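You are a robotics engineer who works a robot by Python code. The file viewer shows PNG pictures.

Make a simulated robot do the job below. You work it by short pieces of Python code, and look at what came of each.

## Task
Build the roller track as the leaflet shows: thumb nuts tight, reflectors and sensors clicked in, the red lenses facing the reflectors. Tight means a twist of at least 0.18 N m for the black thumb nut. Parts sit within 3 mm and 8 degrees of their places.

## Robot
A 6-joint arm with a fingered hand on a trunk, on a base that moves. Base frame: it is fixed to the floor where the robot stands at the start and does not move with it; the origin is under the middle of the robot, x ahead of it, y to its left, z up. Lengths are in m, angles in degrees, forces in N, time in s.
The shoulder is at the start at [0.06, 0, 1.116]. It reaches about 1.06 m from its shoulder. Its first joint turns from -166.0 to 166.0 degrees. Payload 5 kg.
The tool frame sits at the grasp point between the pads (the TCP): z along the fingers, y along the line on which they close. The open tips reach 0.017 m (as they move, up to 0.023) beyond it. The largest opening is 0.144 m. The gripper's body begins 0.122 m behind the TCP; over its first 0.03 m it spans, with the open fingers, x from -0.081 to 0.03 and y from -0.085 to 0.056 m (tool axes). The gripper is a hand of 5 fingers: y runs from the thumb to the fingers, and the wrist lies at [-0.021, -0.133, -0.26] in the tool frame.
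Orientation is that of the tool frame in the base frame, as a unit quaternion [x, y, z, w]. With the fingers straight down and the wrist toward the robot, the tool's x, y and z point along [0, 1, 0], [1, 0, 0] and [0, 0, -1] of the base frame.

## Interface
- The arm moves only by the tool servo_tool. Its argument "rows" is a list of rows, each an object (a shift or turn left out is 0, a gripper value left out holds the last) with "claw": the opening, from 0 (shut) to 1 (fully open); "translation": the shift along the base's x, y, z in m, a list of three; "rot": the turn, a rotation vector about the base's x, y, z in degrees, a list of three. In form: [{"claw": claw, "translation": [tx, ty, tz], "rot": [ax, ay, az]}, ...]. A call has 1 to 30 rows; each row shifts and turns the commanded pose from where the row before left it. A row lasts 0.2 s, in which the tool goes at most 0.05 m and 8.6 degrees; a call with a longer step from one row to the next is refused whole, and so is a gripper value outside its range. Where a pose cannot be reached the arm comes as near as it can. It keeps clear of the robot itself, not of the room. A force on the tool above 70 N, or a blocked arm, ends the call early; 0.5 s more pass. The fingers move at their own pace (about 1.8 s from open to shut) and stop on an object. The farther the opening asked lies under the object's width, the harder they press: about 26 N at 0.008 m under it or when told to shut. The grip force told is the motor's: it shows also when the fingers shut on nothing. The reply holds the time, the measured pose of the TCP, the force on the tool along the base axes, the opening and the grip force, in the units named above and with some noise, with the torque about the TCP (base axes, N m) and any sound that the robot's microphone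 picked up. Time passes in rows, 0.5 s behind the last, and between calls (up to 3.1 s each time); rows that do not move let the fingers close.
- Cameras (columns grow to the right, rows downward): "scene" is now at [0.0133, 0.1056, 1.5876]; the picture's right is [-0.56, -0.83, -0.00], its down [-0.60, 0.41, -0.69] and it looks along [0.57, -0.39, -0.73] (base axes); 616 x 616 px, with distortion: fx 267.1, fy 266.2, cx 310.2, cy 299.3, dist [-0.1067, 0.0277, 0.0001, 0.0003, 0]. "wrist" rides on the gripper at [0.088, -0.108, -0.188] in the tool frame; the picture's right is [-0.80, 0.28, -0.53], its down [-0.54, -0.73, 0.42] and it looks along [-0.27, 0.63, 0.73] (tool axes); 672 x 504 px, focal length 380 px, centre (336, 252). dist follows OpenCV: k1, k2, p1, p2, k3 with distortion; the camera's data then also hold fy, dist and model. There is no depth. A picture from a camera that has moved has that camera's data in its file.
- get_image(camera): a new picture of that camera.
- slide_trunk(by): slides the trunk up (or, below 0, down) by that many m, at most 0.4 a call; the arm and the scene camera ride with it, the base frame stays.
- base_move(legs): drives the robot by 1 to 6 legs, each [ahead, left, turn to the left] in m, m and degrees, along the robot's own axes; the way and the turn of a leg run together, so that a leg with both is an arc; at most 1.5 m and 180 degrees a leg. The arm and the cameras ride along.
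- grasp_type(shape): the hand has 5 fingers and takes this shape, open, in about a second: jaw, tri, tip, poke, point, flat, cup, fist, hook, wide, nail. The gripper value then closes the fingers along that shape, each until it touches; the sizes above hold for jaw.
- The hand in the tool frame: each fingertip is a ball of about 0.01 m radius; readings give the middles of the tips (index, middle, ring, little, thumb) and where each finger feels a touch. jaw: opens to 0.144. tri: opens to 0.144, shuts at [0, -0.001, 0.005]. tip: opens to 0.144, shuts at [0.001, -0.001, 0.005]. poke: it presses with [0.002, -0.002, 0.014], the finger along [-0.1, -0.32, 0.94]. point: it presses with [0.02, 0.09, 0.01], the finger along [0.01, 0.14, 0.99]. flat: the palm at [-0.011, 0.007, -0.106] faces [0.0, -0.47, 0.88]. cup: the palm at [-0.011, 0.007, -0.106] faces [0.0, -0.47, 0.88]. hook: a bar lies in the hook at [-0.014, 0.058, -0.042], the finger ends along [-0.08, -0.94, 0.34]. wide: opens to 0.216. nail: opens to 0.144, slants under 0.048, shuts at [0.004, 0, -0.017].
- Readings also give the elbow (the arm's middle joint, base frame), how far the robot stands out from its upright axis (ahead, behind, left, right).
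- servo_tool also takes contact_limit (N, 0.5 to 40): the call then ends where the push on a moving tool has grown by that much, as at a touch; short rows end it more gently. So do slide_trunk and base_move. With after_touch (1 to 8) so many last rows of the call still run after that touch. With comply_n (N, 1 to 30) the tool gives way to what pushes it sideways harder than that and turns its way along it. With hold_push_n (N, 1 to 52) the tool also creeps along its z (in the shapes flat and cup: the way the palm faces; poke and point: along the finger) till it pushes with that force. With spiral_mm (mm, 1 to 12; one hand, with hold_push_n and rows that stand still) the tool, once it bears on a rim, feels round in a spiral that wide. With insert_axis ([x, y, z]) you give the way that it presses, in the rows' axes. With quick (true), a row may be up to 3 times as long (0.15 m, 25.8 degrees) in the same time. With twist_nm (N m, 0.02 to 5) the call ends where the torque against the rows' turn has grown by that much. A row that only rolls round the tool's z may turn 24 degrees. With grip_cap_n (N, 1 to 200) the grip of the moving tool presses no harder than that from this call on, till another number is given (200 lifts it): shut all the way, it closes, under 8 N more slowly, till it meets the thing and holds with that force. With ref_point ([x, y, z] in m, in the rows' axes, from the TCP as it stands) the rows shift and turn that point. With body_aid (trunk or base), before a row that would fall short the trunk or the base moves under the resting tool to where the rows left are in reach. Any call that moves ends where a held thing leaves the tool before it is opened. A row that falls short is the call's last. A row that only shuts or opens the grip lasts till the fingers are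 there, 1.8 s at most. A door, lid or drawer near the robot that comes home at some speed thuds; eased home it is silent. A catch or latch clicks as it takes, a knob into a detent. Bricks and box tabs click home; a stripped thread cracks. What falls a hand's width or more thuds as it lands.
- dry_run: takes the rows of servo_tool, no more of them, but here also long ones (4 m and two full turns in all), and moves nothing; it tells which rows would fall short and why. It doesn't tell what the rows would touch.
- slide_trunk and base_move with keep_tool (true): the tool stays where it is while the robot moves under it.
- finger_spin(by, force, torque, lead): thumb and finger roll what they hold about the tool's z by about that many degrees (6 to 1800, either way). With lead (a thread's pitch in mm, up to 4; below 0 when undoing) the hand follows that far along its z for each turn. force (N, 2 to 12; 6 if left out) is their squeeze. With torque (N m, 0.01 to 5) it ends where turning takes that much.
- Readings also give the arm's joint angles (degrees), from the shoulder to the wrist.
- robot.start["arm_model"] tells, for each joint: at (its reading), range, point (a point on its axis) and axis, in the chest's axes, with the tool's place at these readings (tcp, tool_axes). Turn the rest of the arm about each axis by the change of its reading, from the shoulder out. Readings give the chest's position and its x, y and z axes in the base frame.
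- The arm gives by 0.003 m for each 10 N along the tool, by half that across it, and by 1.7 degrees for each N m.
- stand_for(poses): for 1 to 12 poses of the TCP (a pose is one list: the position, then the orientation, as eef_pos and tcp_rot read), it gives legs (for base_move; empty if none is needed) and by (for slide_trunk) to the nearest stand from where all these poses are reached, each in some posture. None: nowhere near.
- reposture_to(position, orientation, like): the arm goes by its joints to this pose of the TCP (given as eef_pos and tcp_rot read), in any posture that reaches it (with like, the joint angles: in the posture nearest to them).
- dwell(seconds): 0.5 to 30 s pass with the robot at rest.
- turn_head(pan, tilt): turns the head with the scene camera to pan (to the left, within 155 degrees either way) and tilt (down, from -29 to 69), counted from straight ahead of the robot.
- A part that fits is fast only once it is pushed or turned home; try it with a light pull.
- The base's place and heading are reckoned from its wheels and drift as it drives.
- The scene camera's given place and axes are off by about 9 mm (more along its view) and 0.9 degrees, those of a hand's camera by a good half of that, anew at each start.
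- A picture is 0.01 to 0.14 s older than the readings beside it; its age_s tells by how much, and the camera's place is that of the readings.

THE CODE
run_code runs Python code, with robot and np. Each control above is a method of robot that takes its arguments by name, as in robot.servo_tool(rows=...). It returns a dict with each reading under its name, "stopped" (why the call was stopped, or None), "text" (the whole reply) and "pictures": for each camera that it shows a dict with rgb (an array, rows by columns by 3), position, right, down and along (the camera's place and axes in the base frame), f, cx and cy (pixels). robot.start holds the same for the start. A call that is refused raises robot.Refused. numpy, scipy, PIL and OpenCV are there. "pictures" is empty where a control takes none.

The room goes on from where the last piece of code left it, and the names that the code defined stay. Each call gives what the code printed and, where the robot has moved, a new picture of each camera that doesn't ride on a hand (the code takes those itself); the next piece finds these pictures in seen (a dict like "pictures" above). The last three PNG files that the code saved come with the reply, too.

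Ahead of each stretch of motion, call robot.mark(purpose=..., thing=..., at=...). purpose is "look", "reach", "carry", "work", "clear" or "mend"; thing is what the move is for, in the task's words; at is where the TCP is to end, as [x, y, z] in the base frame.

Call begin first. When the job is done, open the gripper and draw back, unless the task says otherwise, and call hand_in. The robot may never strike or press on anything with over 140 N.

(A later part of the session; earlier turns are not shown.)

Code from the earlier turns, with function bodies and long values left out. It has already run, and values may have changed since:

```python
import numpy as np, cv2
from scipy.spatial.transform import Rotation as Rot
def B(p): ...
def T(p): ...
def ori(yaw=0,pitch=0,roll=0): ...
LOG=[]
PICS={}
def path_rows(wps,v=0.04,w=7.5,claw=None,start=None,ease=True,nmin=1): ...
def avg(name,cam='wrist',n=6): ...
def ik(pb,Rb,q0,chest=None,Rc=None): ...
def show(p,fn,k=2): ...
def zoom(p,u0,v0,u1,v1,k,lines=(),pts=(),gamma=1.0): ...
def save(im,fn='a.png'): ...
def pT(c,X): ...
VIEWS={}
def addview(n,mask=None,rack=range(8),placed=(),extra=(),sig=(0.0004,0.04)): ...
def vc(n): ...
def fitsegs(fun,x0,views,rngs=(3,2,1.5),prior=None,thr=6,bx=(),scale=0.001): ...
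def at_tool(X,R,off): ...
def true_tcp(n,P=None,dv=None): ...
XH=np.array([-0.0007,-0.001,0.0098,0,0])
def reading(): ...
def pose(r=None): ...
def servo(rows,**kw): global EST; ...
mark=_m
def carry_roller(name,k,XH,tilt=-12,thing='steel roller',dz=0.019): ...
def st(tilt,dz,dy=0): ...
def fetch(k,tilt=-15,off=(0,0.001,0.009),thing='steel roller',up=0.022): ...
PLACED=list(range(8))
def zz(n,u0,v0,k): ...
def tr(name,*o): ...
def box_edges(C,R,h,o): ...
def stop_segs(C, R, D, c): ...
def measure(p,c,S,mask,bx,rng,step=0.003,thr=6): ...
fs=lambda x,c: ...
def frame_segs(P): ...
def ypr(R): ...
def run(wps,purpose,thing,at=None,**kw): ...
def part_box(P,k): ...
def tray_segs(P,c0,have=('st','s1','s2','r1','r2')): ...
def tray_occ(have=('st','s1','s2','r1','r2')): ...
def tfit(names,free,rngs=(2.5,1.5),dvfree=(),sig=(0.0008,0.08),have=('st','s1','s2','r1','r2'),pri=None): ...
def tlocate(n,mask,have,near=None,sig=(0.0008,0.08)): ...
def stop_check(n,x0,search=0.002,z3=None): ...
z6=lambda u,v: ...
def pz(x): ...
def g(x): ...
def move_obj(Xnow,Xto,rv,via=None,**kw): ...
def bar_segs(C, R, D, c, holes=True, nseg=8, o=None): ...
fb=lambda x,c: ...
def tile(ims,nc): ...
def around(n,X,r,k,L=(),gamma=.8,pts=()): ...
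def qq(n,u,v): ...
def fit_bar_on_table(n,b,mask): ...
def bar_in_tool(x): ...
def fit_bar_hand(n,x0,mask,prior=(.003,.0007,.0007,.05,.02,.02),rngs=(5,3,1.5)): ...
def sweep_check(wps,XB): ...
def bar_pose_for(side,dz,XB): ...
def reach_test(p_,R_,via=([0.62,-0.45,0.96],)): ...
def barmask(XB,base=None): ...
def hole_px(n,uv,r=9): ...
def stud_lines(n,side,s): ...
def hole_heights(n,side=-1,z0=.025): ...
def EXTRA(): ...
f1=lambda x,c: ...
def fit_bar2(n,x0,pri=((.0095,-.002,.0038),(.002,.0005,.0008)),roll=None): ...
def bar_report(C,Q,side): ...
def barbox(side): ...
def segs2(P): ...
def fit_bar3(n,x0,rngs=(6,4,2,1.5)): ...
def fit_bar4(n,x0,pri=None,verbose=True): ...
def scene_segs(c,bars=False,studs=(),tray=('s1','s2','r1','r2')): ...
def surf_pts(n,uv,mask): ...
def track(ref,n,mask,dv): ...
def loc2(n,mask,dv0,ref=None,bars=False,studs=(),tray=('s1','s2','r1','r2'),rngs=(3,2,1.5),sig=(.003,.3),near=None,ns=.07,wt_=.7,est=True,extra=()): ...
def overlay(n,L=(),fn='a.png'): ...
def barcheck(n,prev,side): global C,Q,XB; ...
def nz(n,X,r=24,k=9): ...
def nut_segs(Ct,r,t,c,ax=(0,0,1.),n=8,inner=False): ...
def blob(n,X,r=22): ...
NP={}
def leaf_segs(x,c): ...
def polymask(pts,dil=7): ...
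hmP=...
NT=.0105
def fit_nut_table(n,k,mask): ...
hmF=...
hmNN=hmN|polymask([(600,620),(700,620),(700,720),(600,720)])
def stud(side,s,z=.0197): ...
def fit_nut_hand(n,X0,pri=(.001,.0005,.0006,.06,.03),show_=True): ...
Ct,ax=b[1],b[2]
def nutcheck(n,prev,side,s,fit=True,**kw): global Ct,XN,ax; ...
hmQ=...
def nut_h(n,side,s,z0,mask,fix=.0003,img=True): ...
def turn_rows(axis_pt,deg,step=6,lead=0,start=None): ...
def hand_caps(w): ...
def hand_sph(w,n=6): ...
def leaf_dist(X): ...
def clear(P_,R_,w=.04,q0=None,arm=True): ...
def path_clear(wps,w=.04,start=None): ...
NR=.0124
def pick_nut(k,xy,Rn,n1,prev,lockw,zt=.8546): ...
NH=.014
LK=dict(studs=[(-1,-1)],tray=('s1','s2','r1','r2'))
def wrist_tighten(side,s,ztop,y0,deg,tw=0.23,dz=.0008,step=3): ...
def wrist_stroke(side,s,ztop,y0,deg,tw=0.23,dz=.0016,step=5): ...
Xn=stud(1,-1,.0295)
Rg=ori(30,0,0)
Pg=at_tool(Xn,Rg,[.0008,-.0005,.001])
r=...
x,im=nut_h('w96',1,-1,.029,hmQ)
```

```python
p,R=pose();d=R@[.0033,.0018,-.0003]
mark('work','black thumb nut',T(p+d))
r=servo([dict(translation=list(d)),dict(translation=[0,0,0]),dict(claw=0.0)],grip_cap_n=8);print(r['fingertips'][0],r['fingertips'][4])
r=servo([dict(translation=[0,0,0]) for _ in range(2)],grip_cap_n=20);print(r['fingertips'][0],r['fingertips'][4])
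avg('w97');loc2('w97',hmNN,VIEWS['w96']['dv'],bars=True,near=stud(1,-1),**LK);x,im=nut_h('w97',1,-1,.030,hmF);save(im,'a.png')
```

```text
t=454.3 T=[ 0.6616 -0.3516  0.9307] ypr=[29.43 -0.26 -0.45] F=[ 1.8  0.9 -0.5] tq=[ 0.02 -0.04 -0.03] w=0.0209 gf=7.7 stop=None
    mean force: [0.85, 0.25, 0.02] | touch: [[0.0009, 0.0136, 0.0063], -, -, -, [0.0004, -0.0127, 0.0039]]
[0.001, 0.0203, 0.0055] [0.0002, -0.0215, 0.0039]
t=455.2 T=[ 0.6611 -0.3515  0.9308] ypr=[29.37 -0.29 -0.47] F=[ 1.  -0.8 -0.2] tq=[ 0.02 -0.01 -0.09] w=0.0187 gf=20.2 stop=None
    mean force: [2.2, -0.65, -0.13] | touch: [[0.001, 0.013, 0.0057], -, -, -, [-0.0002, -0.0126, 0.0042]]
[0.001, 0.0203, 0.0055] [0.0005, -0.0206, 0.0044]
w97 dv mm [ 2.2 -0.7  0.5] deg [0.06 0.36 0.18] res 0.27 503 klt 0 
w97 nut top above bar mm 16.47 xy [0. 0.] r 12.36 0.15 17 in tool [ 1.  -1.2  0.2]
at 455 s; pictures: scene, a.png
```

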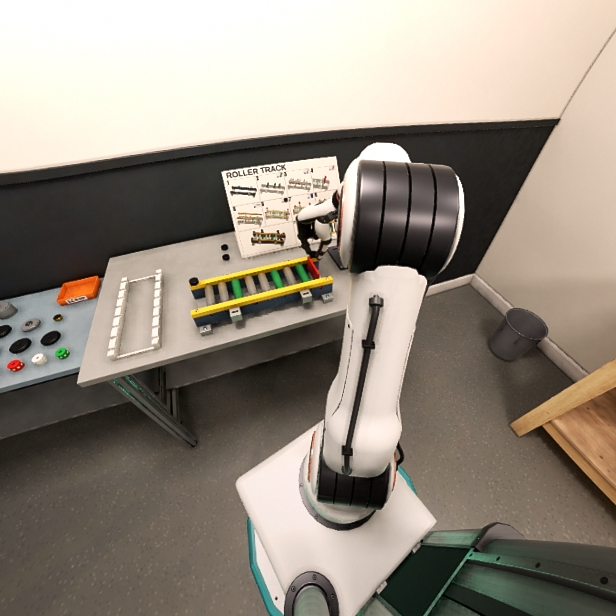

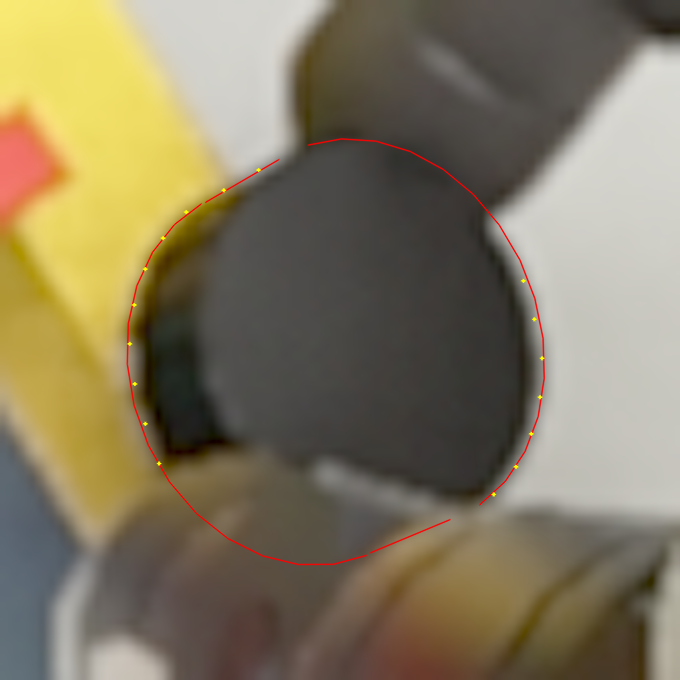

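```python
p,R=pose();axp=T(p+R@[.0006,-.0004,0])
r=servo(turn_rows(axp,27,2.25,0),twist_nm=.32);print(r['fingertips'][0],r['fingertips'][4])
tq=[robot.dwell(seconds=.5)['torque'][2] for _ in range(2)];print(tq)
```

```text
t=459.0 T=[ 0.6608 -0.3515  0.93  ] ypr=[ 3.19 -0.43 -0.36] F=[ 2.8 -2.1  0.5] tq=[ 0.04 -0.05  0.3 ] w=0.0188 gf=20.0 stop=None
    touch: [[0.0011, 0.0124, 0.0065], -, -, -, [0.001, -0.0131, 0.0042]]
[0.0013, 0.0184, 0.0063] [-0.0008, -0.0213, 0.0046]
[0.28, 0.28]
at 460 s; pictures: scene
```

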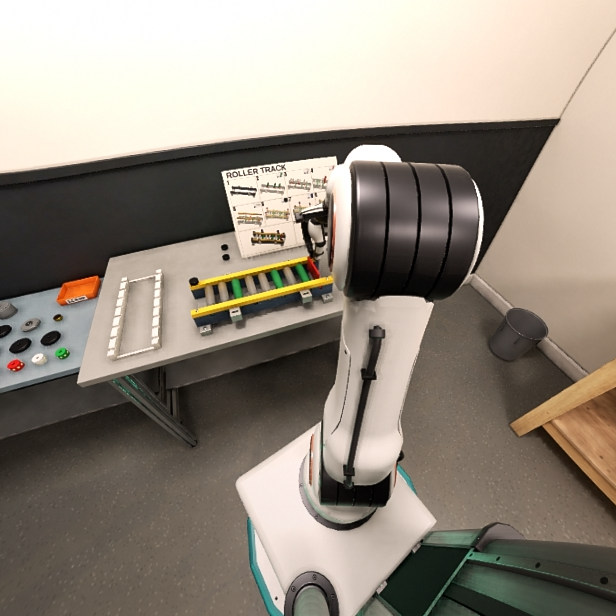

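```python
for k in 'BA':
    print(k)
    for ro in(-8,-14,-20,-26):
        print('  roll',ro,[(yw,)+tuple(np.array(clear(np.array([NP[k][0],NP[k][1],.857]),ori(yw,0,ro),.036,q0=[8,40,0,70,-18,40,0]),dtype=object)[[0,2,4]]) for yw in(-40,-25,-10,5,20,35)])
for nm,X in(('FR',stud(-1,-1,.038)),('FL',stud(-1,1,.038))):
    for ro in(0,-14,-22):
        print(nm,ro,[(yw,ik(B(X),ori(yw,0,ro),[10,0,0,120,0,30,0])[0].round().astype(int).tolist()) for yw in(-60,-25,0,25)])
```

```text
B
  roll -8 [(-40, 6, 134, np.float64(0.0)), (-25, 3, 132, np.float64(0.0)), (-10, 4, 129, np.float64(0.0)), (5, -8, 122, np.float64(0.0)), (20, -3, 113, np.float64(0.0)), (35, 8, 103, np.float64(0.0))]
  roll -14 [(-40, 8, 135, np.float64(0.0)), (-25, 9, 137, np.float64(0.0)), (-10, 6, 135, np.float64(0.0)), (5, 1, 130, np.float64(0.0)), (20, 6, 123, np.float64(0.0)), (35, 17, 114, np.float64(0.0))]
  roll -20 [(-40, 12, 139, np.float64(0.0)), (-25, 16, 142, np.float64(0.0)), (-10, 12, 143, np.float64(0.0)), (5, 11, 140, np.float64(0.0)), (20, 17, 134, np.float64(0.0)), (35, 23, 126, np.float64(0.0))]
  roll -26 [(-40, 17, 144, np.float64(5.9)), (-25, 21, 149, np.float64(0.0)), (-10, 19, 151, np.float64(0.0)), (5, 22, 149, np.float64(0.0)), (20, 27, 145, np.float64(0.0)), (35, 23, 137, np.float64(0.0))]
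A
  roll -8 [(-40, -17, 93, np.float64(3.0)), (-25, -14, 87, np.float64(0.0)), (-10, -13, 79, np.float64(0.0)), (5, -8, 69, np.float64(0.0)), (20, -6, 58, np.float64(0.0)), (35, -2, 47, np.float64(0.0))]
  roll -14 [(-40, -13, 103, np.float64(18.4)), (-25, -8, 95, np.float64(0.0)), (-10, 2, 88, np.float64(0.0)), (5, 6, 80, np.float64(0.0)), (20, 11, 70, np.float64(0.0)), (35, 7, 59, np.float64(0.0))]
  roll -20 [(-40, -1, 112, np.float64(33.5)), (-25, 5, 106, np.float64(6.5)), (-10, 13, 100, np.float64(0.0)), (5, 20, 92, np.float64(0.0)), (20, 21, 82, np.float64(0.0)), (35, 12, 72, np.float64(0.0))]
  roll -26 [(-40, 9, 121, np.float64(48.1)), (-25, 16, 118, np.float64(17.9)), (-10, 24, 112, np.float64(0.0)), (5, 29, 105, np.float64(0.0)), (20, 29, 95, np.float64(0.0)), (35, 16, 84, np.float64(0.0))]
FR 0 [(-60, [22, -8, 0, 122, -54, 56, 59]), (-25, [34, -12, 0, 126, -14, 34, 0]), (0, [43, -9, 0, 123, 19, 42, -60]), (25, [48, -1, 0, 116, 24, 61, -97])]
FR -14 [(-60, [17, 0, 0, 114, -64, 73, 52]), (-25, [24, -11, 0, 125, -46, 42, 22]), (0, [34, -13, 0, 127, -5, 31, -35]), (25, [43, -10, 0, 124, 26, 44, -95])]
FR -22 [(-60, [15, 5, 0, 109, -69, 82, 47]), (-25, [19, -8, 0, 124, -59, 49, 29]), (0, [28, -14, 0, 130, -27, 28, -13]), (25, [40, -14, 0, 129, 26, 34, -92])]
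FL 0 [(-60, [-26, 9, 0, 103, -65, 93, 83]), (-25, [-22, -3, 0, 117, -58, 63, 66]), (0, [-15, -8, 0, 122, -41, 42, 38]), (25, [-7, -9, 0, 123, -3, 33, -17])]
FL -14 [(-60, [-24, 19, 0, 90, -70, 110, 64]), (-25, [-26, 6, 0, 107, -66, 80, 55]), (0, [-23, -2, 0, 117, -58, 57, 41]), (25, [-16, -8, 0, 123, -38, 37, 11])]
FL -22 [(-60, [-24, 25, 0, 83, -75, 120, 53]), (-25, [-28, 12, 0, 102, -70, 89, 48]), (0, [-27, 2, 0, 114, -66, 66, 40]), (25, [-22, -7, 0, 123, -54, 42, 22])]
at 460 s; pictures: none, as the robot has not moved
```

```python
for k,ys,ros in(('B',(40,45,50,55,60),(0,-3,-6,-9)),('A',(15,20,25,30),(-10,-12,-14,-16))):
    print(k)
    for ro in ros:
        print('  roll',ro,[(yw,round(c_[0]*1000),(c_[1]*1000).round().astype(int).tolist()) for yw in ys for c_ in [clear(np.array([NP[k][0],NP[k][1],.858]),ori(yw,-1,ro),.036,arm=False)]])
print(clear(np.array([*NP['B'][:2],.858]),ori(52,-1,-6),.036,q0=[15,45,0,62,18,59,-78]))
save(tile([zoom(PICS['w73'],360,380,560,504,5),zoom(PICS['w29'],0,0,200,124,5)],1),'a.png')
```

```text
B
  roll 0 [(40, -2, [-53, -6, -86]), (45, -1, [-53, -6, -86]), (50, 2, [-53, -6, -86]), (55, 5, [-53, -6, -86]), (60, 6, [0, -45, -22])]
  roll -3 [(40, 2, [-55, -2, -86]), (45, 4, [-53, -6, -86]), (50, 5, [-53, -6, -86]), (55, 8, [-53, -6, -86]), (60, 7, [0, -45, -22])]
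  roll -6 [(40, 7, [-57, 3, -85]), (45, 8, [-55, -2, -86]), (50, 9, [-53, -6, -86]), (55, 11, [-53, -6, -86]), (60, 8, [0, -45, -22])]
  roll -9 [(40, 11, [-57, 3, -85]), (45, 13, [-55, -2, -86]), (50, 14, [-53, -6, -86]), (55, 13, [0, -45, -22]), (60, 9, [0, -45, -22])]
A
  roll -10 [(15, -1, [-63, 13, -138]), (20, 0, [-61, -5, -151]), (25, -1, [-61, -5, -151]), (30, 0, [-61, -5, -151])]
  roll -12 [(15, 3, [-63, 13, -138]), (20, 5, [-61, -5, -151]), (25, 5, [-61, -5, -151]), (30, 5, [-61, -5, -151])]
  roll -14 [(15, 8, [-63, 13, -138]), (20, 10, [-63, 13, -138]), (25, 11, [-61, -5, -151]), (30, 10, [-61, -5, -151])]
  roll -16 [(15, 13, [-63, 13, -138]), (20, 14, [-63, 13, -138]), (25, 16, [-63, 13, -138]), (30, 13, [0, -58, -58])]
(10, array([-0.053, -0.006, -0.086]), 84, array([ 14.,  43.,   0.,  65.,  21.,  56., -88.]), np.float64(0.0))
at 460 s; pictures: a.png
```

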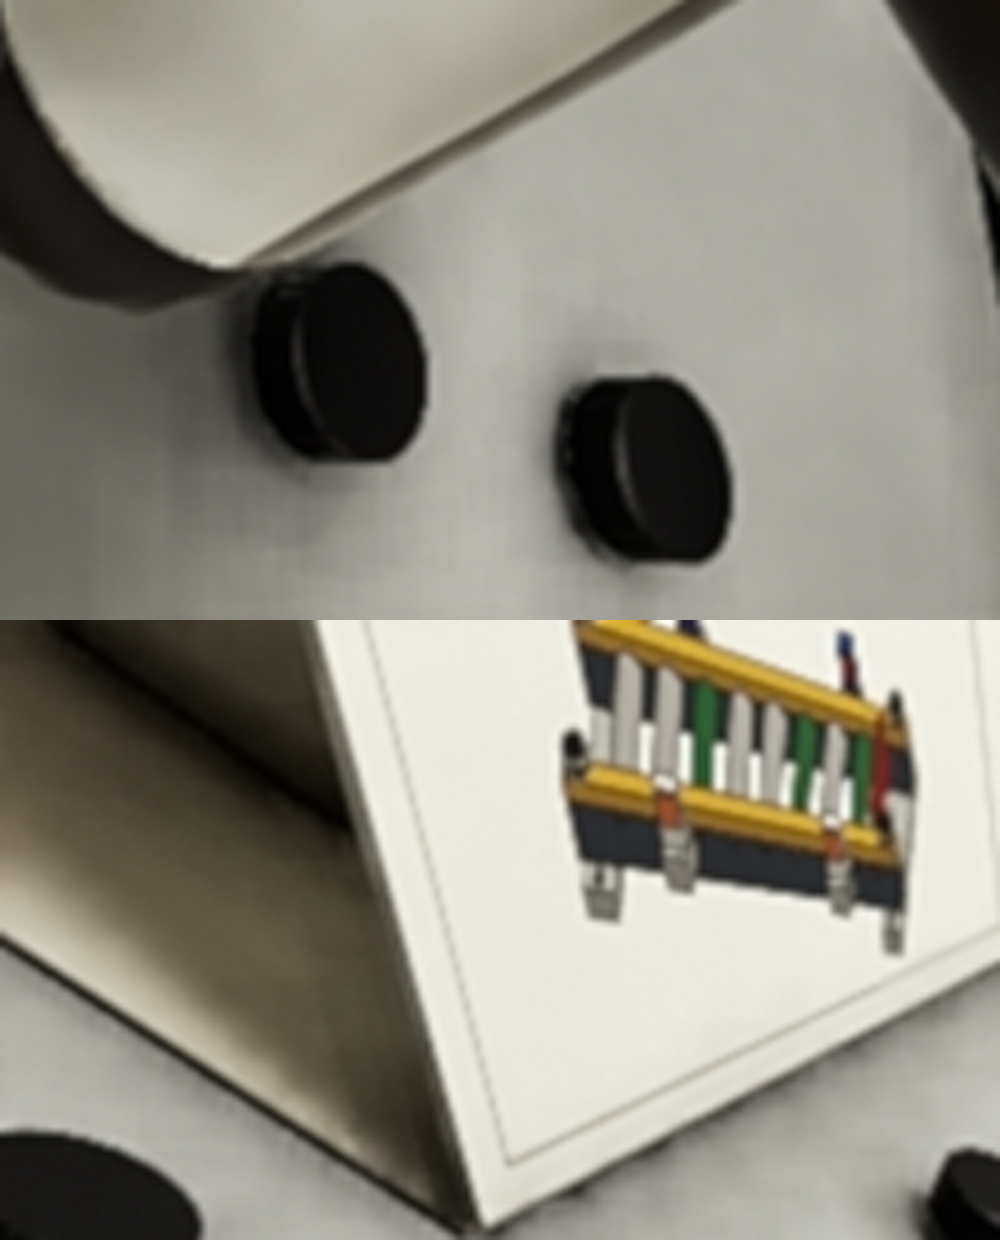

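```python
EST=None;p,R=pose();p=T(p)
k='B';Rn=ori(50,-1,-7);Pn=at_tool([NP[k][0],NP[k][1],.8546],Rn,[.0003,-.001,.0034])
wps=[(p+[0,0,.028],R),(p+[.025,.07,.05],ori(15,0,-2)),(Pn+[-.05,-.005,.10],ori(44,-1,-7)),(Pn+[-.006,.005,.055],Rn),(Pn+[0,0,.025],Rn)]
print(path_clear(wps,.037))
mark('clear','black thumb nut',p+[0,0,.025])
r=servo([dict(claw=.255),dict(translation=[0,0,.001])])
r=run(wps,'reach','black thumb nut',Pn,v=.032,still=1)
avg('w98');show(PICS['w98'],'b.png')
loc2('w98',hmP,[.0015,0,.0005,0,.15,.1],bars=True,rngs=(4,2.5,1.5),tray=None)
x=fit_nut_table('w98','B',hmP)
```

```text
leaflet clearance mm [152, 160, 162, 160, 155, 149, 143, 136, 128, 121, 112, 104, 95, 90, 86, 81, 70, 56, 41, 31, 27, 21, 17]
17
t=461.7 T=[ 0.6606 -0.3508  0.9323] ypr=[ 2.49 -0.46 -0.33] F=[-0.3 -0.5  1.1] tq=[ 0.02 -0.03  0.02] w=0.039 gf=0.2 stop=None
t=465.3 T=[ 0.8501 -0.0839  0.8841] ypr=[49.92 -0.77 -6.77] F=[-0.1  0.6 -0.7] tq=[ 0.01 -0.02  0.  ] w=0.0387 gf=0.1 stop=None
w98 dv mm [ 1.  -0.8 -0.8] deg [-0.14  0.2   0.14] res 0.14 70 klt 0 
nut B [ 0.8507 -0.0865] [ 1.0211 -0.4508] 0.09 9
at 465 s; pictures: scene, b.png, a.png
```

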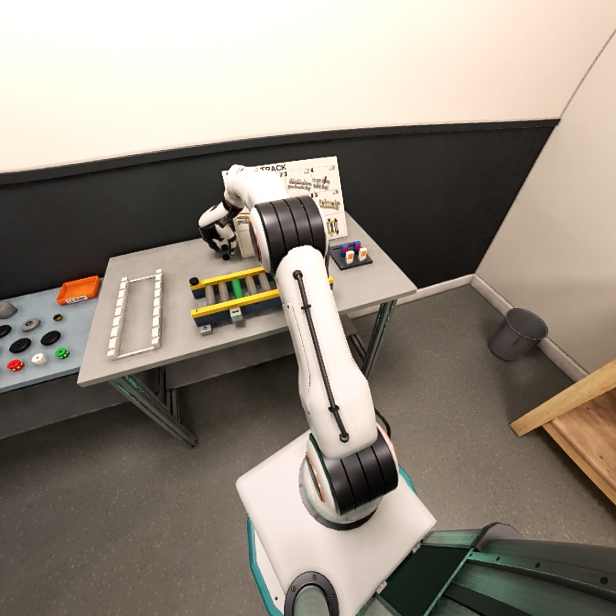

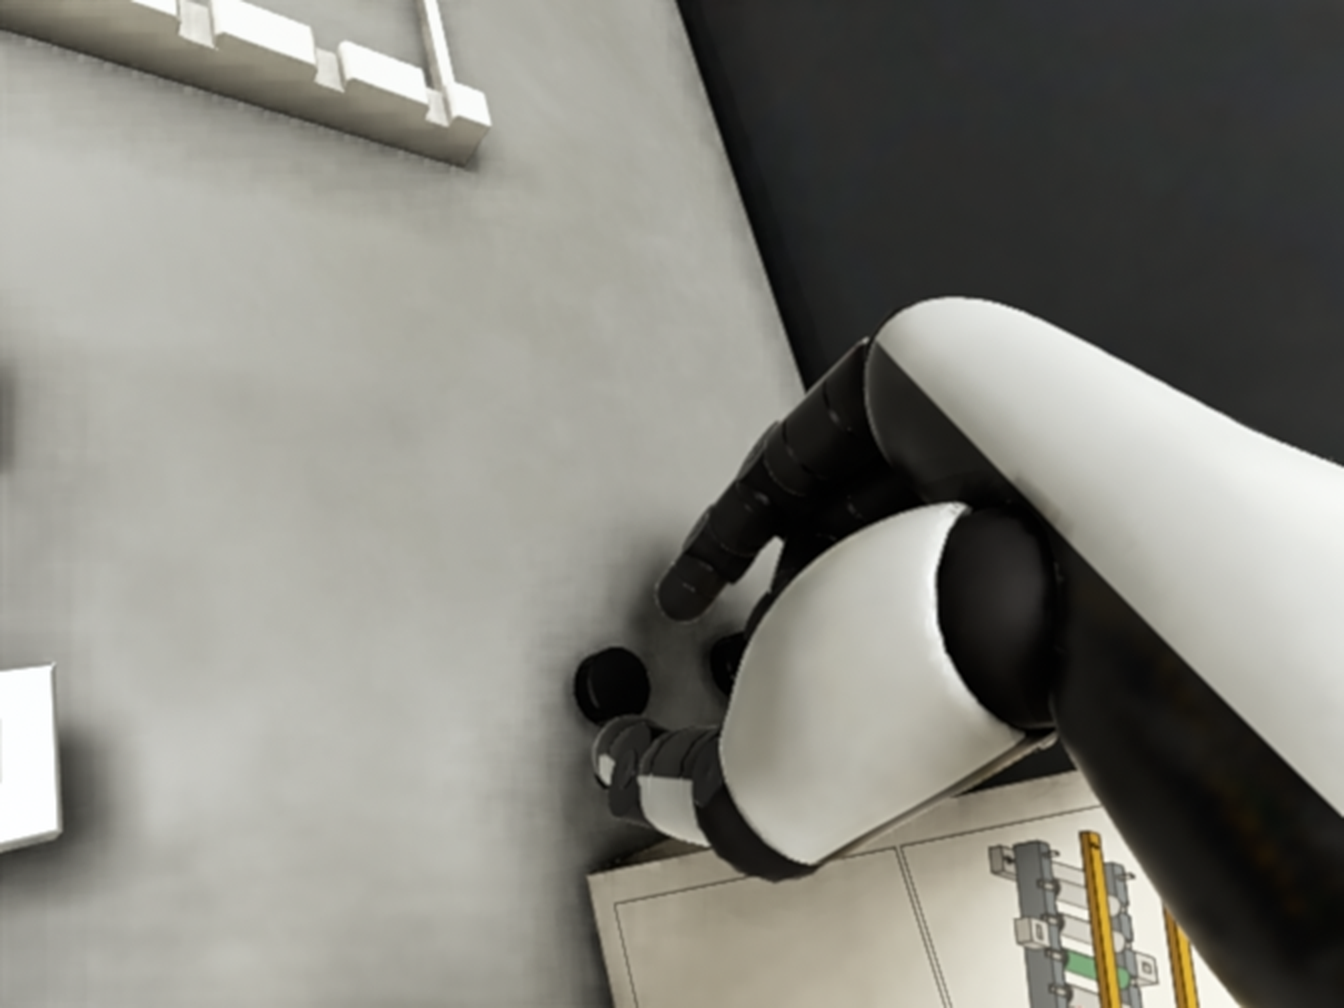

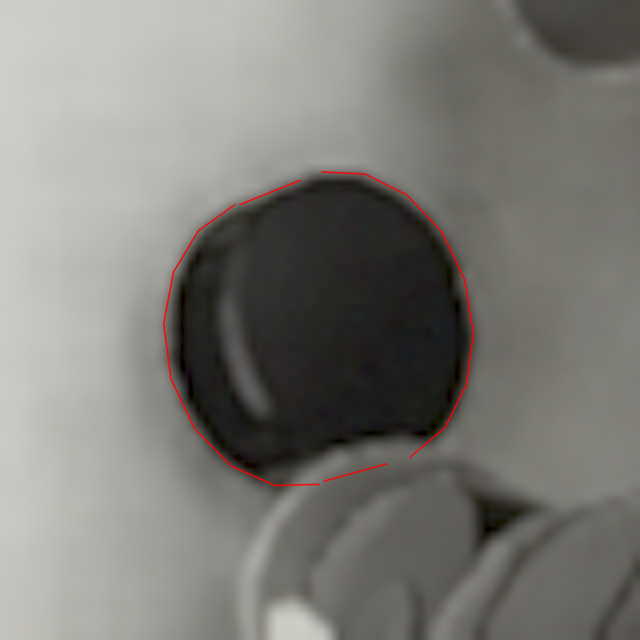

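```python
def pick_nut(k,xy,Rn,n1,prev,lockw,zt=.8546):
    Pn=at_tool([xy[0],xy[1],zt-.002],Rn,[.0003,-.0007,.004])
    rows=path_rows([(Pn+[0,0,.007],Rn)],v=.005,ease=False)+[dict(translation=[0,0,-.002]) for _ in range(6)]
    r=servo(rows,contact_limit=2.5)
    avg(n1);loc2(n1,hmP,VIEWS[prev]['dv'],**lockw)
    x=fit_nut_table(n1,k,hmP);p,R=true_tcp(n1);off=(np.r_[x,zt]-p)@R;print('TCP',p,'nut in tool',off,'tips z',[(p+R@np.array(r['fingertips'][i]))[2].round(4) for i in(0,4)]);return x,off
x,off=pick_nut('B',x,Rn,'w99','w98',dict(bars=True,tray=None,ref='w98',sig=(.001,.15)))
```

```text
t=467.3 T=[ 0.8491 -0.0853  0.8587] ypr=[49.93 -1.26 -7.04] F=[-0.3  0.1  1.3] tq=[-0.02  0.05 -0.01] w=0.0389 gf=0.1 stop=stopped in row 8: the force on the tool changed by as much as was asked; the commanded pose now lies on the row's line, as far along as the tool got
    touch: [-, -, -, -, [0.0054, -0.0339, 0.017]]
w99 dv mm [ 1.5 -0.5  0.6] deg [0.01 0.09 0.07] res 0.2 35 klt 10 0.59
nut B [ 0.8509 -0.0867] [ 1.2816 -0.6484] 0.21 5
TCP [ 0.8504 -0.0855  0.8591] nut in tool [-0.0006 -0.0007  0.0046] tips z [np.float64(0.8541), np.float64(0.855)]
at 467 s; pictures: scene, a.png
```

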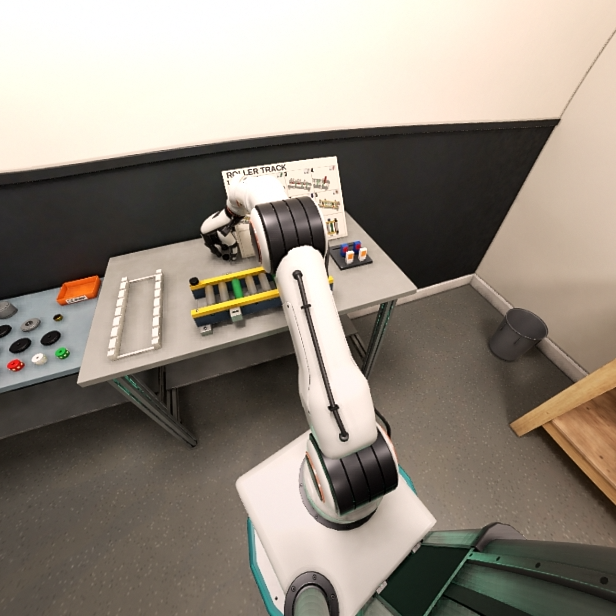

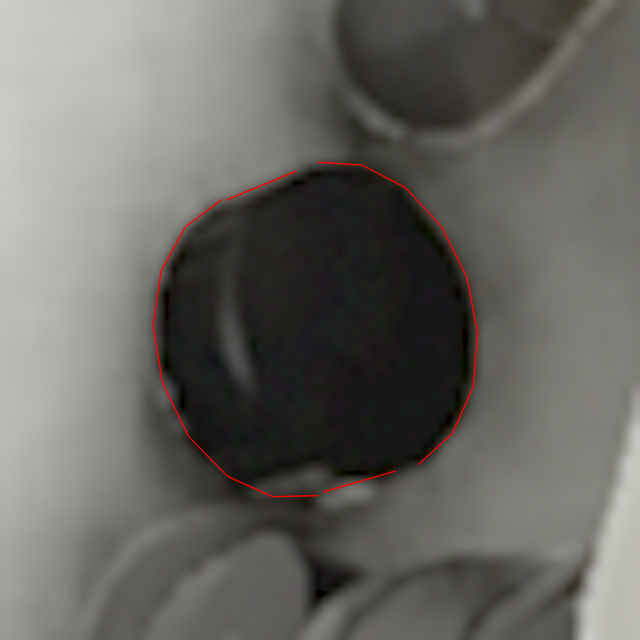

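```python
p,R=pose();R2=ori(50,0.2,-7);d=R@[off[0]-.0003,0,0];d[2]=-.0009
rv=np.degrees(Rot.from_matrix(R2@R.T).as_rotvec())
r=servo([dict(translation=list(d),rot=list(rv),claw=.22),dict(claw=0.0)],grip_cap_n=7);print(r['fingertips'][0],r['fingertips'][4])
avg('w100')
mark('carry','black thumb nut',stud(-1,-1,.037))
r=servo([dict(translation=[0,0,z]) for z in(.003,.007)]);print(r['fingertips'][0],r['fingertips'][4])
avg('w101');save(tile([zoom(PICS[n],290,295,365,370,8,gamma=.45) for n in('w87','w100','w101')],3),'b.png')
```

```text
t=468.6 T=[ 0.8509 -0.0869  0.8592] ypr=[49.78  0.05 -7.23] F=[0.  0.  0.5] tq=[-0.   -0.03  0.01] w=0.0288 gf=7.3 stop=None
    touch: [[0.0014, 0.0127, 0.0044], -, -, -, [-0.0005, -0.0124, 0.0035]]
[0.0011, 0.0201, 0.0043] [-0.0001, -0.0228, 0.0031]
t=469.5 T=[ 0.852  -0.0881  0.8688] ypr=[49.86  0.09 -7.3 ] F=[-0.6 -0.7 -0.3] tq=[ 0.   -0.02  0.  ] w=0.0219 gf=7.0 stop=None
    touch: [[0.002, 0.0133, 0.0045], -, -, -, [-0.0006, -0.0134, 0.0045]]
[0.0002, 0.02, 0.0066] [0.0003, -0.0223, 0.0032]
at 470 s; pictures: scene, b.png
```

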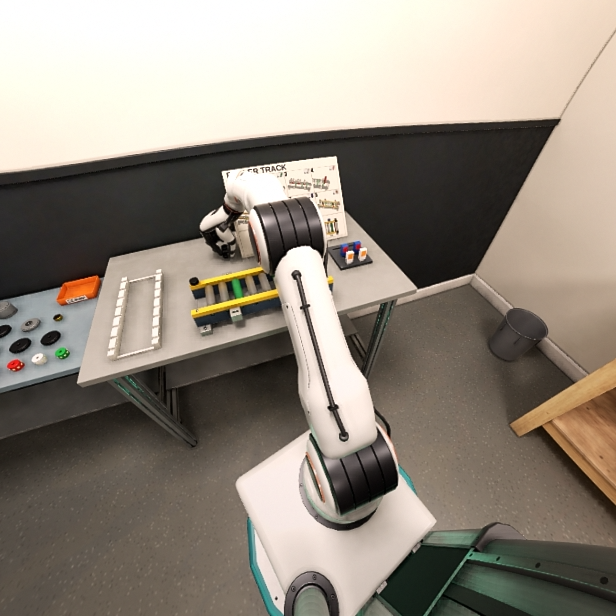

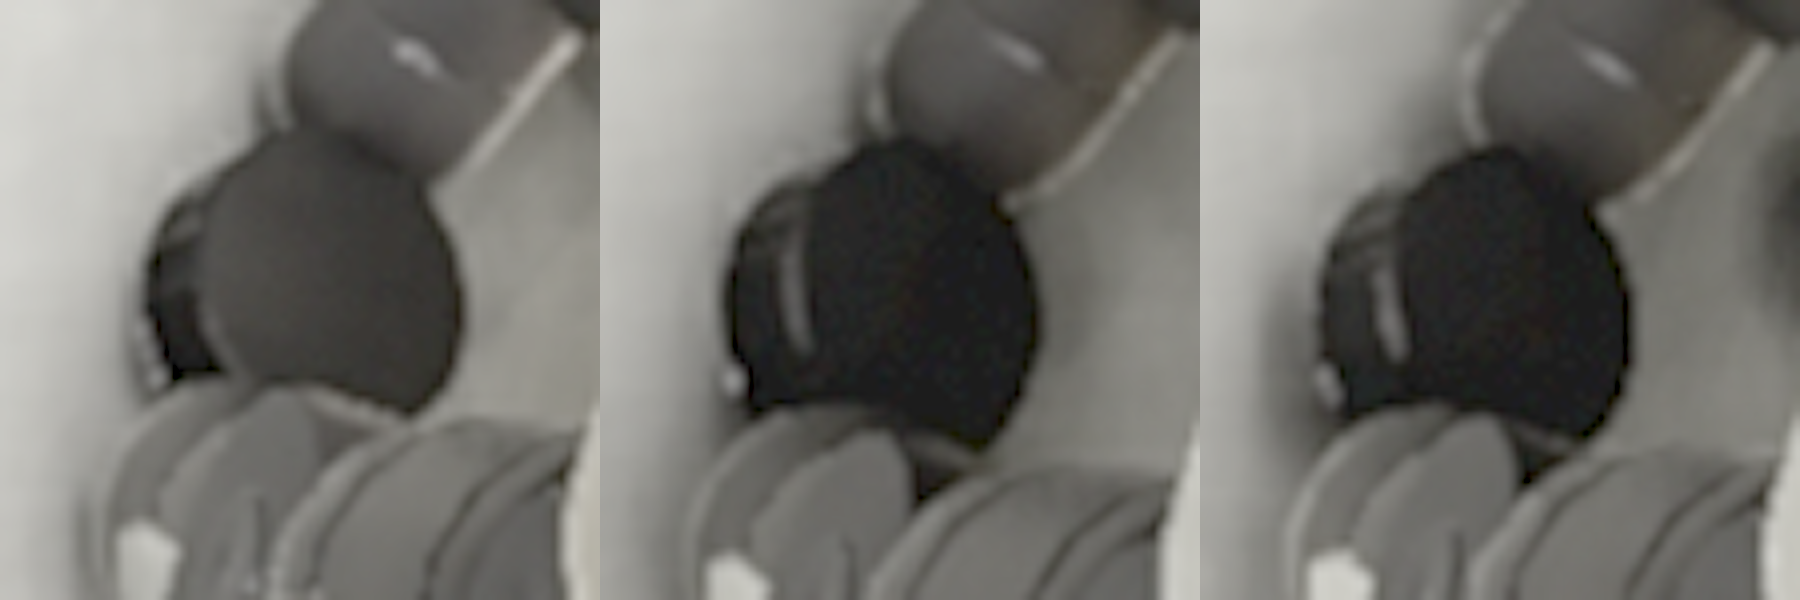

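```python
def fit_nut_hand(n,X0,pri=(.001,.0005,.0006,.06,.04),tilt=(0,0)):
    p,R=true_tcp(n)
    def pose_(x): return p+R@x[:3],R@Rot.from_rotvec([x[4],x[3],0]).as_matrix()@[0,0,-1.]
    def f(x,c): Ct,ax=pose_(x);return nut_segs(Ct,NR,NT,c,ax,n=14,inner=True)
    x,e,m,Ms=fitsegs(f,np.r_[X0[:3],np.radians(tilt)],[(n,hmF)],rngs=(2.5,1.5,1.2),thr=4,prior=list(pri));Ct,ax=pose_(x)
    print('nut in tool',x[:3],np.degrees(x[3:]).round(1),round(e,2),m,'axis',ax.round(3))
    im=zoom(PICS[n],290,295,365,370,10,[pT(vc(n),s) for s in f(x,vc(n))],[Ms[0]['m']],gamma=.45)
    return x,Ct,ax,im
for n in('w100','w101'): addview(n,hmNN,[],PLACED);VIEWS[n]['dv']=VIEWS['w99']['dv'].copy()
a=fit_nut_hand('w100',[.0003,-.0008,.0035],tilt=(7,0));b=fit_nut_hand('w101',[.0003,-.0008,.004],tilt=(7,0));save(tile([a[3],b[3]],2),'b.png')
XN=b[0][:3];TILT=(7,0)
p,R=pose();p=T(p)
Rs=ori(-24,0,-7);Ps=at_tool(stud(-1,-1,.0195)+[0,0,NH+.007],Rs,XN);print(Ps)
wps=[(p+[-.015,.006,.05],R),(np.array([.77,-.115,.975]),ori(35,0,-7)),(Ps+[.04,.045,.03],ori(-14,0,-7)),(Ps+[.003,.003,.012],Rs),(Ps,Rs)]
path_clear(wps,.025)
r=run(wps,'carry','black thumb nut',Ps-[0,0,.007],v=.03,w=7,still=1);print(r['fingertips'])
def nutcheck(n,prev,side,s,**kw):
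    global Ct,ax,XH
    avg(n);loc2(n,hmNN,VIEWS[prev]['dv'] if isinstance(prev,str) else prev,bars=True,rngs=(4,2.5,1.5),near=stud(side,s),**kw)
    XH,Ct,ax,im=fit_nut_hand(n,XN,tilt=TILT);save(im,'a.png');e=Ct-ax*NH-stud(side,s);print('TCP',true_tcp(n)[0],'bore mouth - stud top',(e*1000).round(1));return e
LK=dict(studs=[],tray=('s1','s2','r1','r2'))
e=nutcheck('w102',[.0015,0,.0005,0,.2,.1],-1,-1,**LK);overlay('w102',stud_lines('w102',-1,-1),fn='c.png')
```

```text
nut in tool [ 0.0009 -0.0007  0.0035] [8.2 0. ] 0.11 22 axis [ 0.015 -0.01   1.   ]
nut in tool [ 0.001  -0.0009  0.0042] [7.4 1. ] 0.16 24 axis [0.015 0.012 1.   ]
[ 0.5494 -0.351   0.9447]
leaflet clearance mm [19, 28, 33, 38, 48, 65, 81, 90, 97, 106, 117, 128, 140, 151, 163, 174, 185, 196, 207, 218, 229, 240, 251, 257, 258, 256]
t=474.3 T=[ 0.5497 -0.3522  0.9457] ypr=[-24.21  -0.    -7.39] F=[ 0.3 -1.9 -1. ] tq=[-0.01  0.02 -0.01] w=0.022 gf=7.0 stop=None
    touch: [[0.0013, 0.0122, 0.005], -, -, -, [-0.0004, -0.0132, 0.0052]]
[[0.0008, 0.0203, 0.0054], [-0.0118, -0.0019, -0.0843], [-0.0357, -0.006, -0.0928], [-0.0534, -0.008, -0.1002], [0.0015, -0.0221, 0.0039]]
w102 dv mm [1.3 0.  1.2] deg [0.07 0.41 0.05] res 0.22 384 klt 0 
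nut in tool [ 0.0013 -0.0011  0.0044] [7.5 0.8] 0.23 20 axis [ 0.02 -0.01  1.  ]
TCP [ 0.5499 -0.3519  0.9463] bore mouth - stud top [ 0.2 -0.5  8.1]
at 474 s; pictures: scene, b.png, a.png, c.png
```

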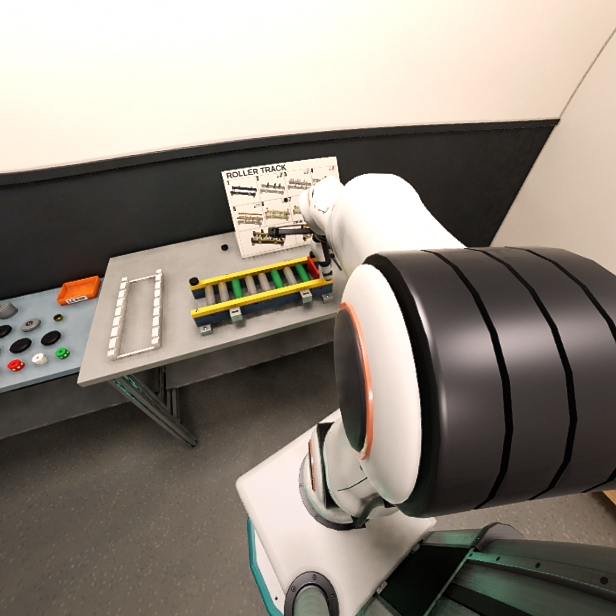

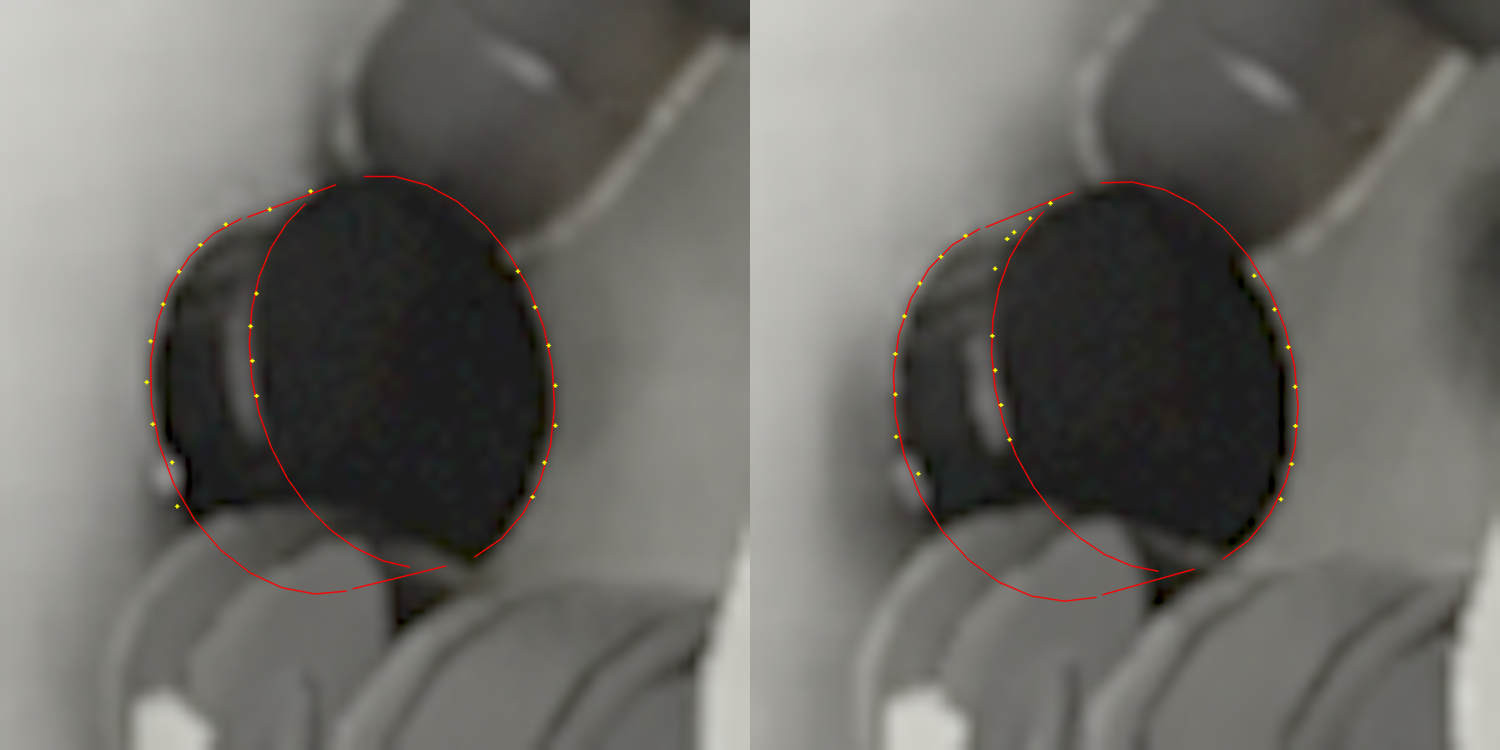

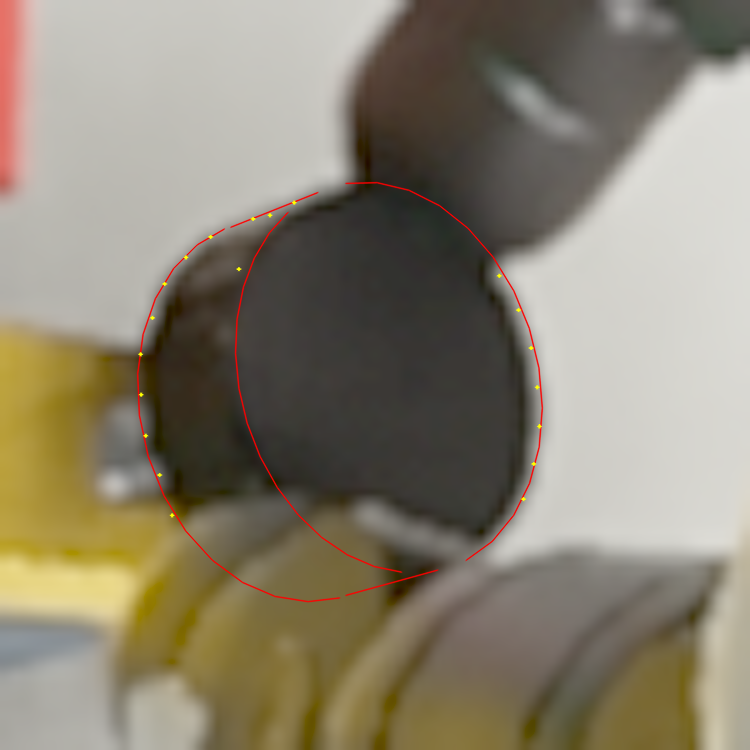

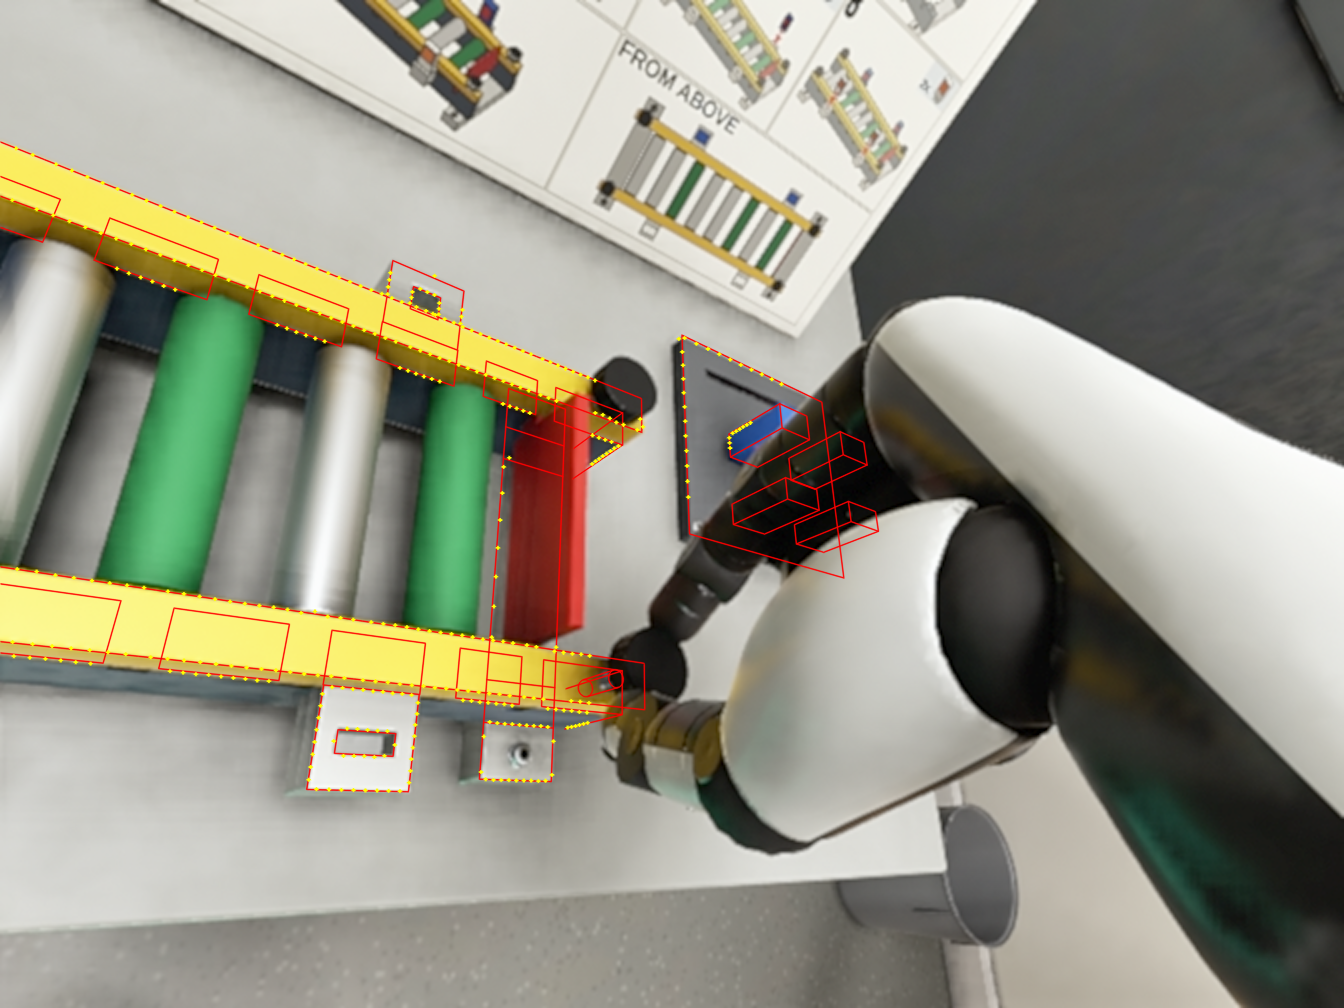

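```python
rows=[dict(translation=list(B([-e[0],-e[1],-.003]))),dict(translation=[0,0,-.0025])]+[dict(translation=[0,0,-.0012]) for _ in range(6)]
r=servo(rows,contact_limit=3)
mark('work','black thumb nut',T(pose()[0])-[0,0,.006])
r=servo([dict(translation=[0,0,0]) for _ in range(4)],hold_push_n=3,insert_axis=[0,0,-1])
e=nutcheck('w103','w102',-1,-1,**LK);x,im=nut_h('w103',-1,-1,.0345,hmF)
```

```text
t=475.8 T=[ 0.55   -0.3516  0.9384] ypr=[-24.19  -0.06  -7.41] F=[-0.8  1.   0.9] tq=[-0.02  0.    0.  ] w=0.0223 gf=7.2 stop=stopped in row 5: the force on the tool changed by as much as was asked; the commanded pose now lies on the row's line, as far along as the tool got
    touch: [[0.0014, 0.0121, 0.0055], -, -, -, [0.0004, -0.014, 0.0039]]
t=476.8 T=[ 0.5498 -0.3519  0.9381] ypr=[-24.18  -0.08  -7.38] F=[0.2 1.9 2.8] tq=[ 0.01 -0.01 -0.07] w=0.0223 gf=7.3 stop=None
    mean force: [1.33, 1.4, 1.72] | touch: [[0.0014, 0.0121, 0.0058], -, -, -, [0.0005, -0.0125, 0.0041]]
w103 dv mm [1.7 0.1 2.1] deg [0.13 0.47 0.  ] res 0.2 376 klt 0 
nut in tool [ 0.0018 -0.0011  0.0045] [6.6 0.3] 0.19 22 axis [0.017 0.008 1.   ]
TCP [ 0.5499 -0.3514  0.9394] bore mouth - stud top [0.4 0.2 1.1]
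w103 nut top above bar mm 20.66 xy [0.1 0.1] r 12.47 0.13 13 in tool [ 1.2 -1.5  5. ]
at 477 s; pictures: scene, a.png
```

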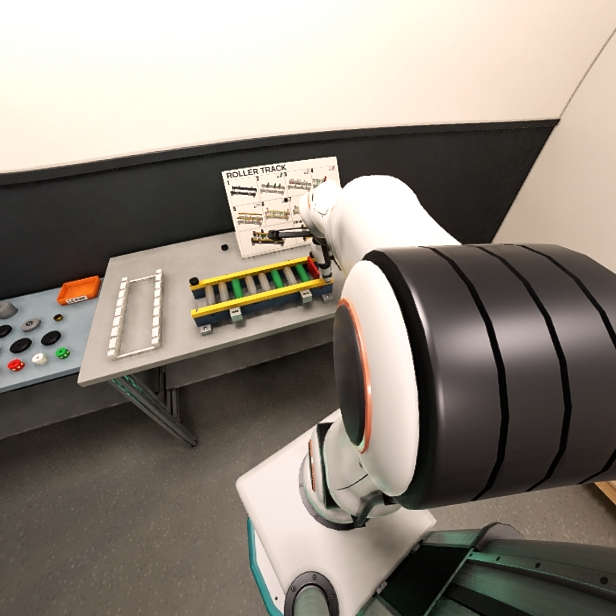

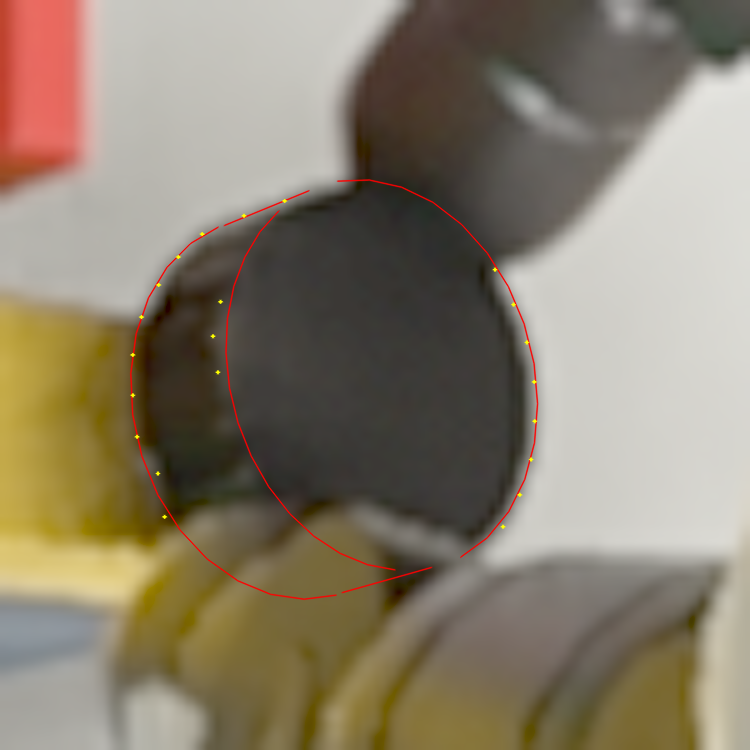

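```python
p,R=pose();axp=T(p+R@XH[:3])
r=servo(turn_rows(axp,26,6.5,.0015),twist_nm=.1)
r=servo([dict(translation=[0,0,.0008]) for _ in range(2)]+[dict(translation=[0,0,0]) for _ in range(2)],contact_limit=4)
e=nutcheck('w104','w103',-1,-1,**LK);x,im=nut_h('w104',-1,-1,.0345,hmF)
```

```text
t=478.0 T=[ 0.548  -0.3514  0.9381] ypr=[-50.3    0.15  -7.06] F=[2.1 2.7 2.7] tq=[ 0.03 -0.05  0.02] w=0.0226 gf=6.7 stop=None
    touch: [[0.0008, 0.0121, 0.0044], -, -, -, [0.0001, -0.0143, 0.0036]]
t=478.9 T=[ 0.5478 -0.3515  0.9386] ypr=[-50.23   0.21  -7.2 ] F=[ 2.2  3.  -0.5] tq=[-0.01 -0.01  0.07] w=0.0227 gf=6.9 stop=None
    mean force: [3.1, 1.06, -0.51] | touch: [[0.0009, 0.0121, 0.0047], -, -, -, [0.0003, -0.0145, 0.0038]]
w104 dv mm [ 3.1 -0.2  0.9] deg [-0.04  0.41  0.1 ] res 0.35 583 klt 0 
nut in tool [ 0.0017 -0.0012  0.0046] [7.1 0.7] 0.15 22 axis [ 0.018 -0.01   1.   ]
TCP [ 0.5498 -0.3518  0.9398] bore mouth - stud top [0.9 0.2 1.5]
w104 nut top above bar mm 20.47 xy [ 0.2 -0. ] r 12.49 0.3 14 in tool [ 0.9 -1.9  5.7]
at 479 s; pictures: scene, a.png
```

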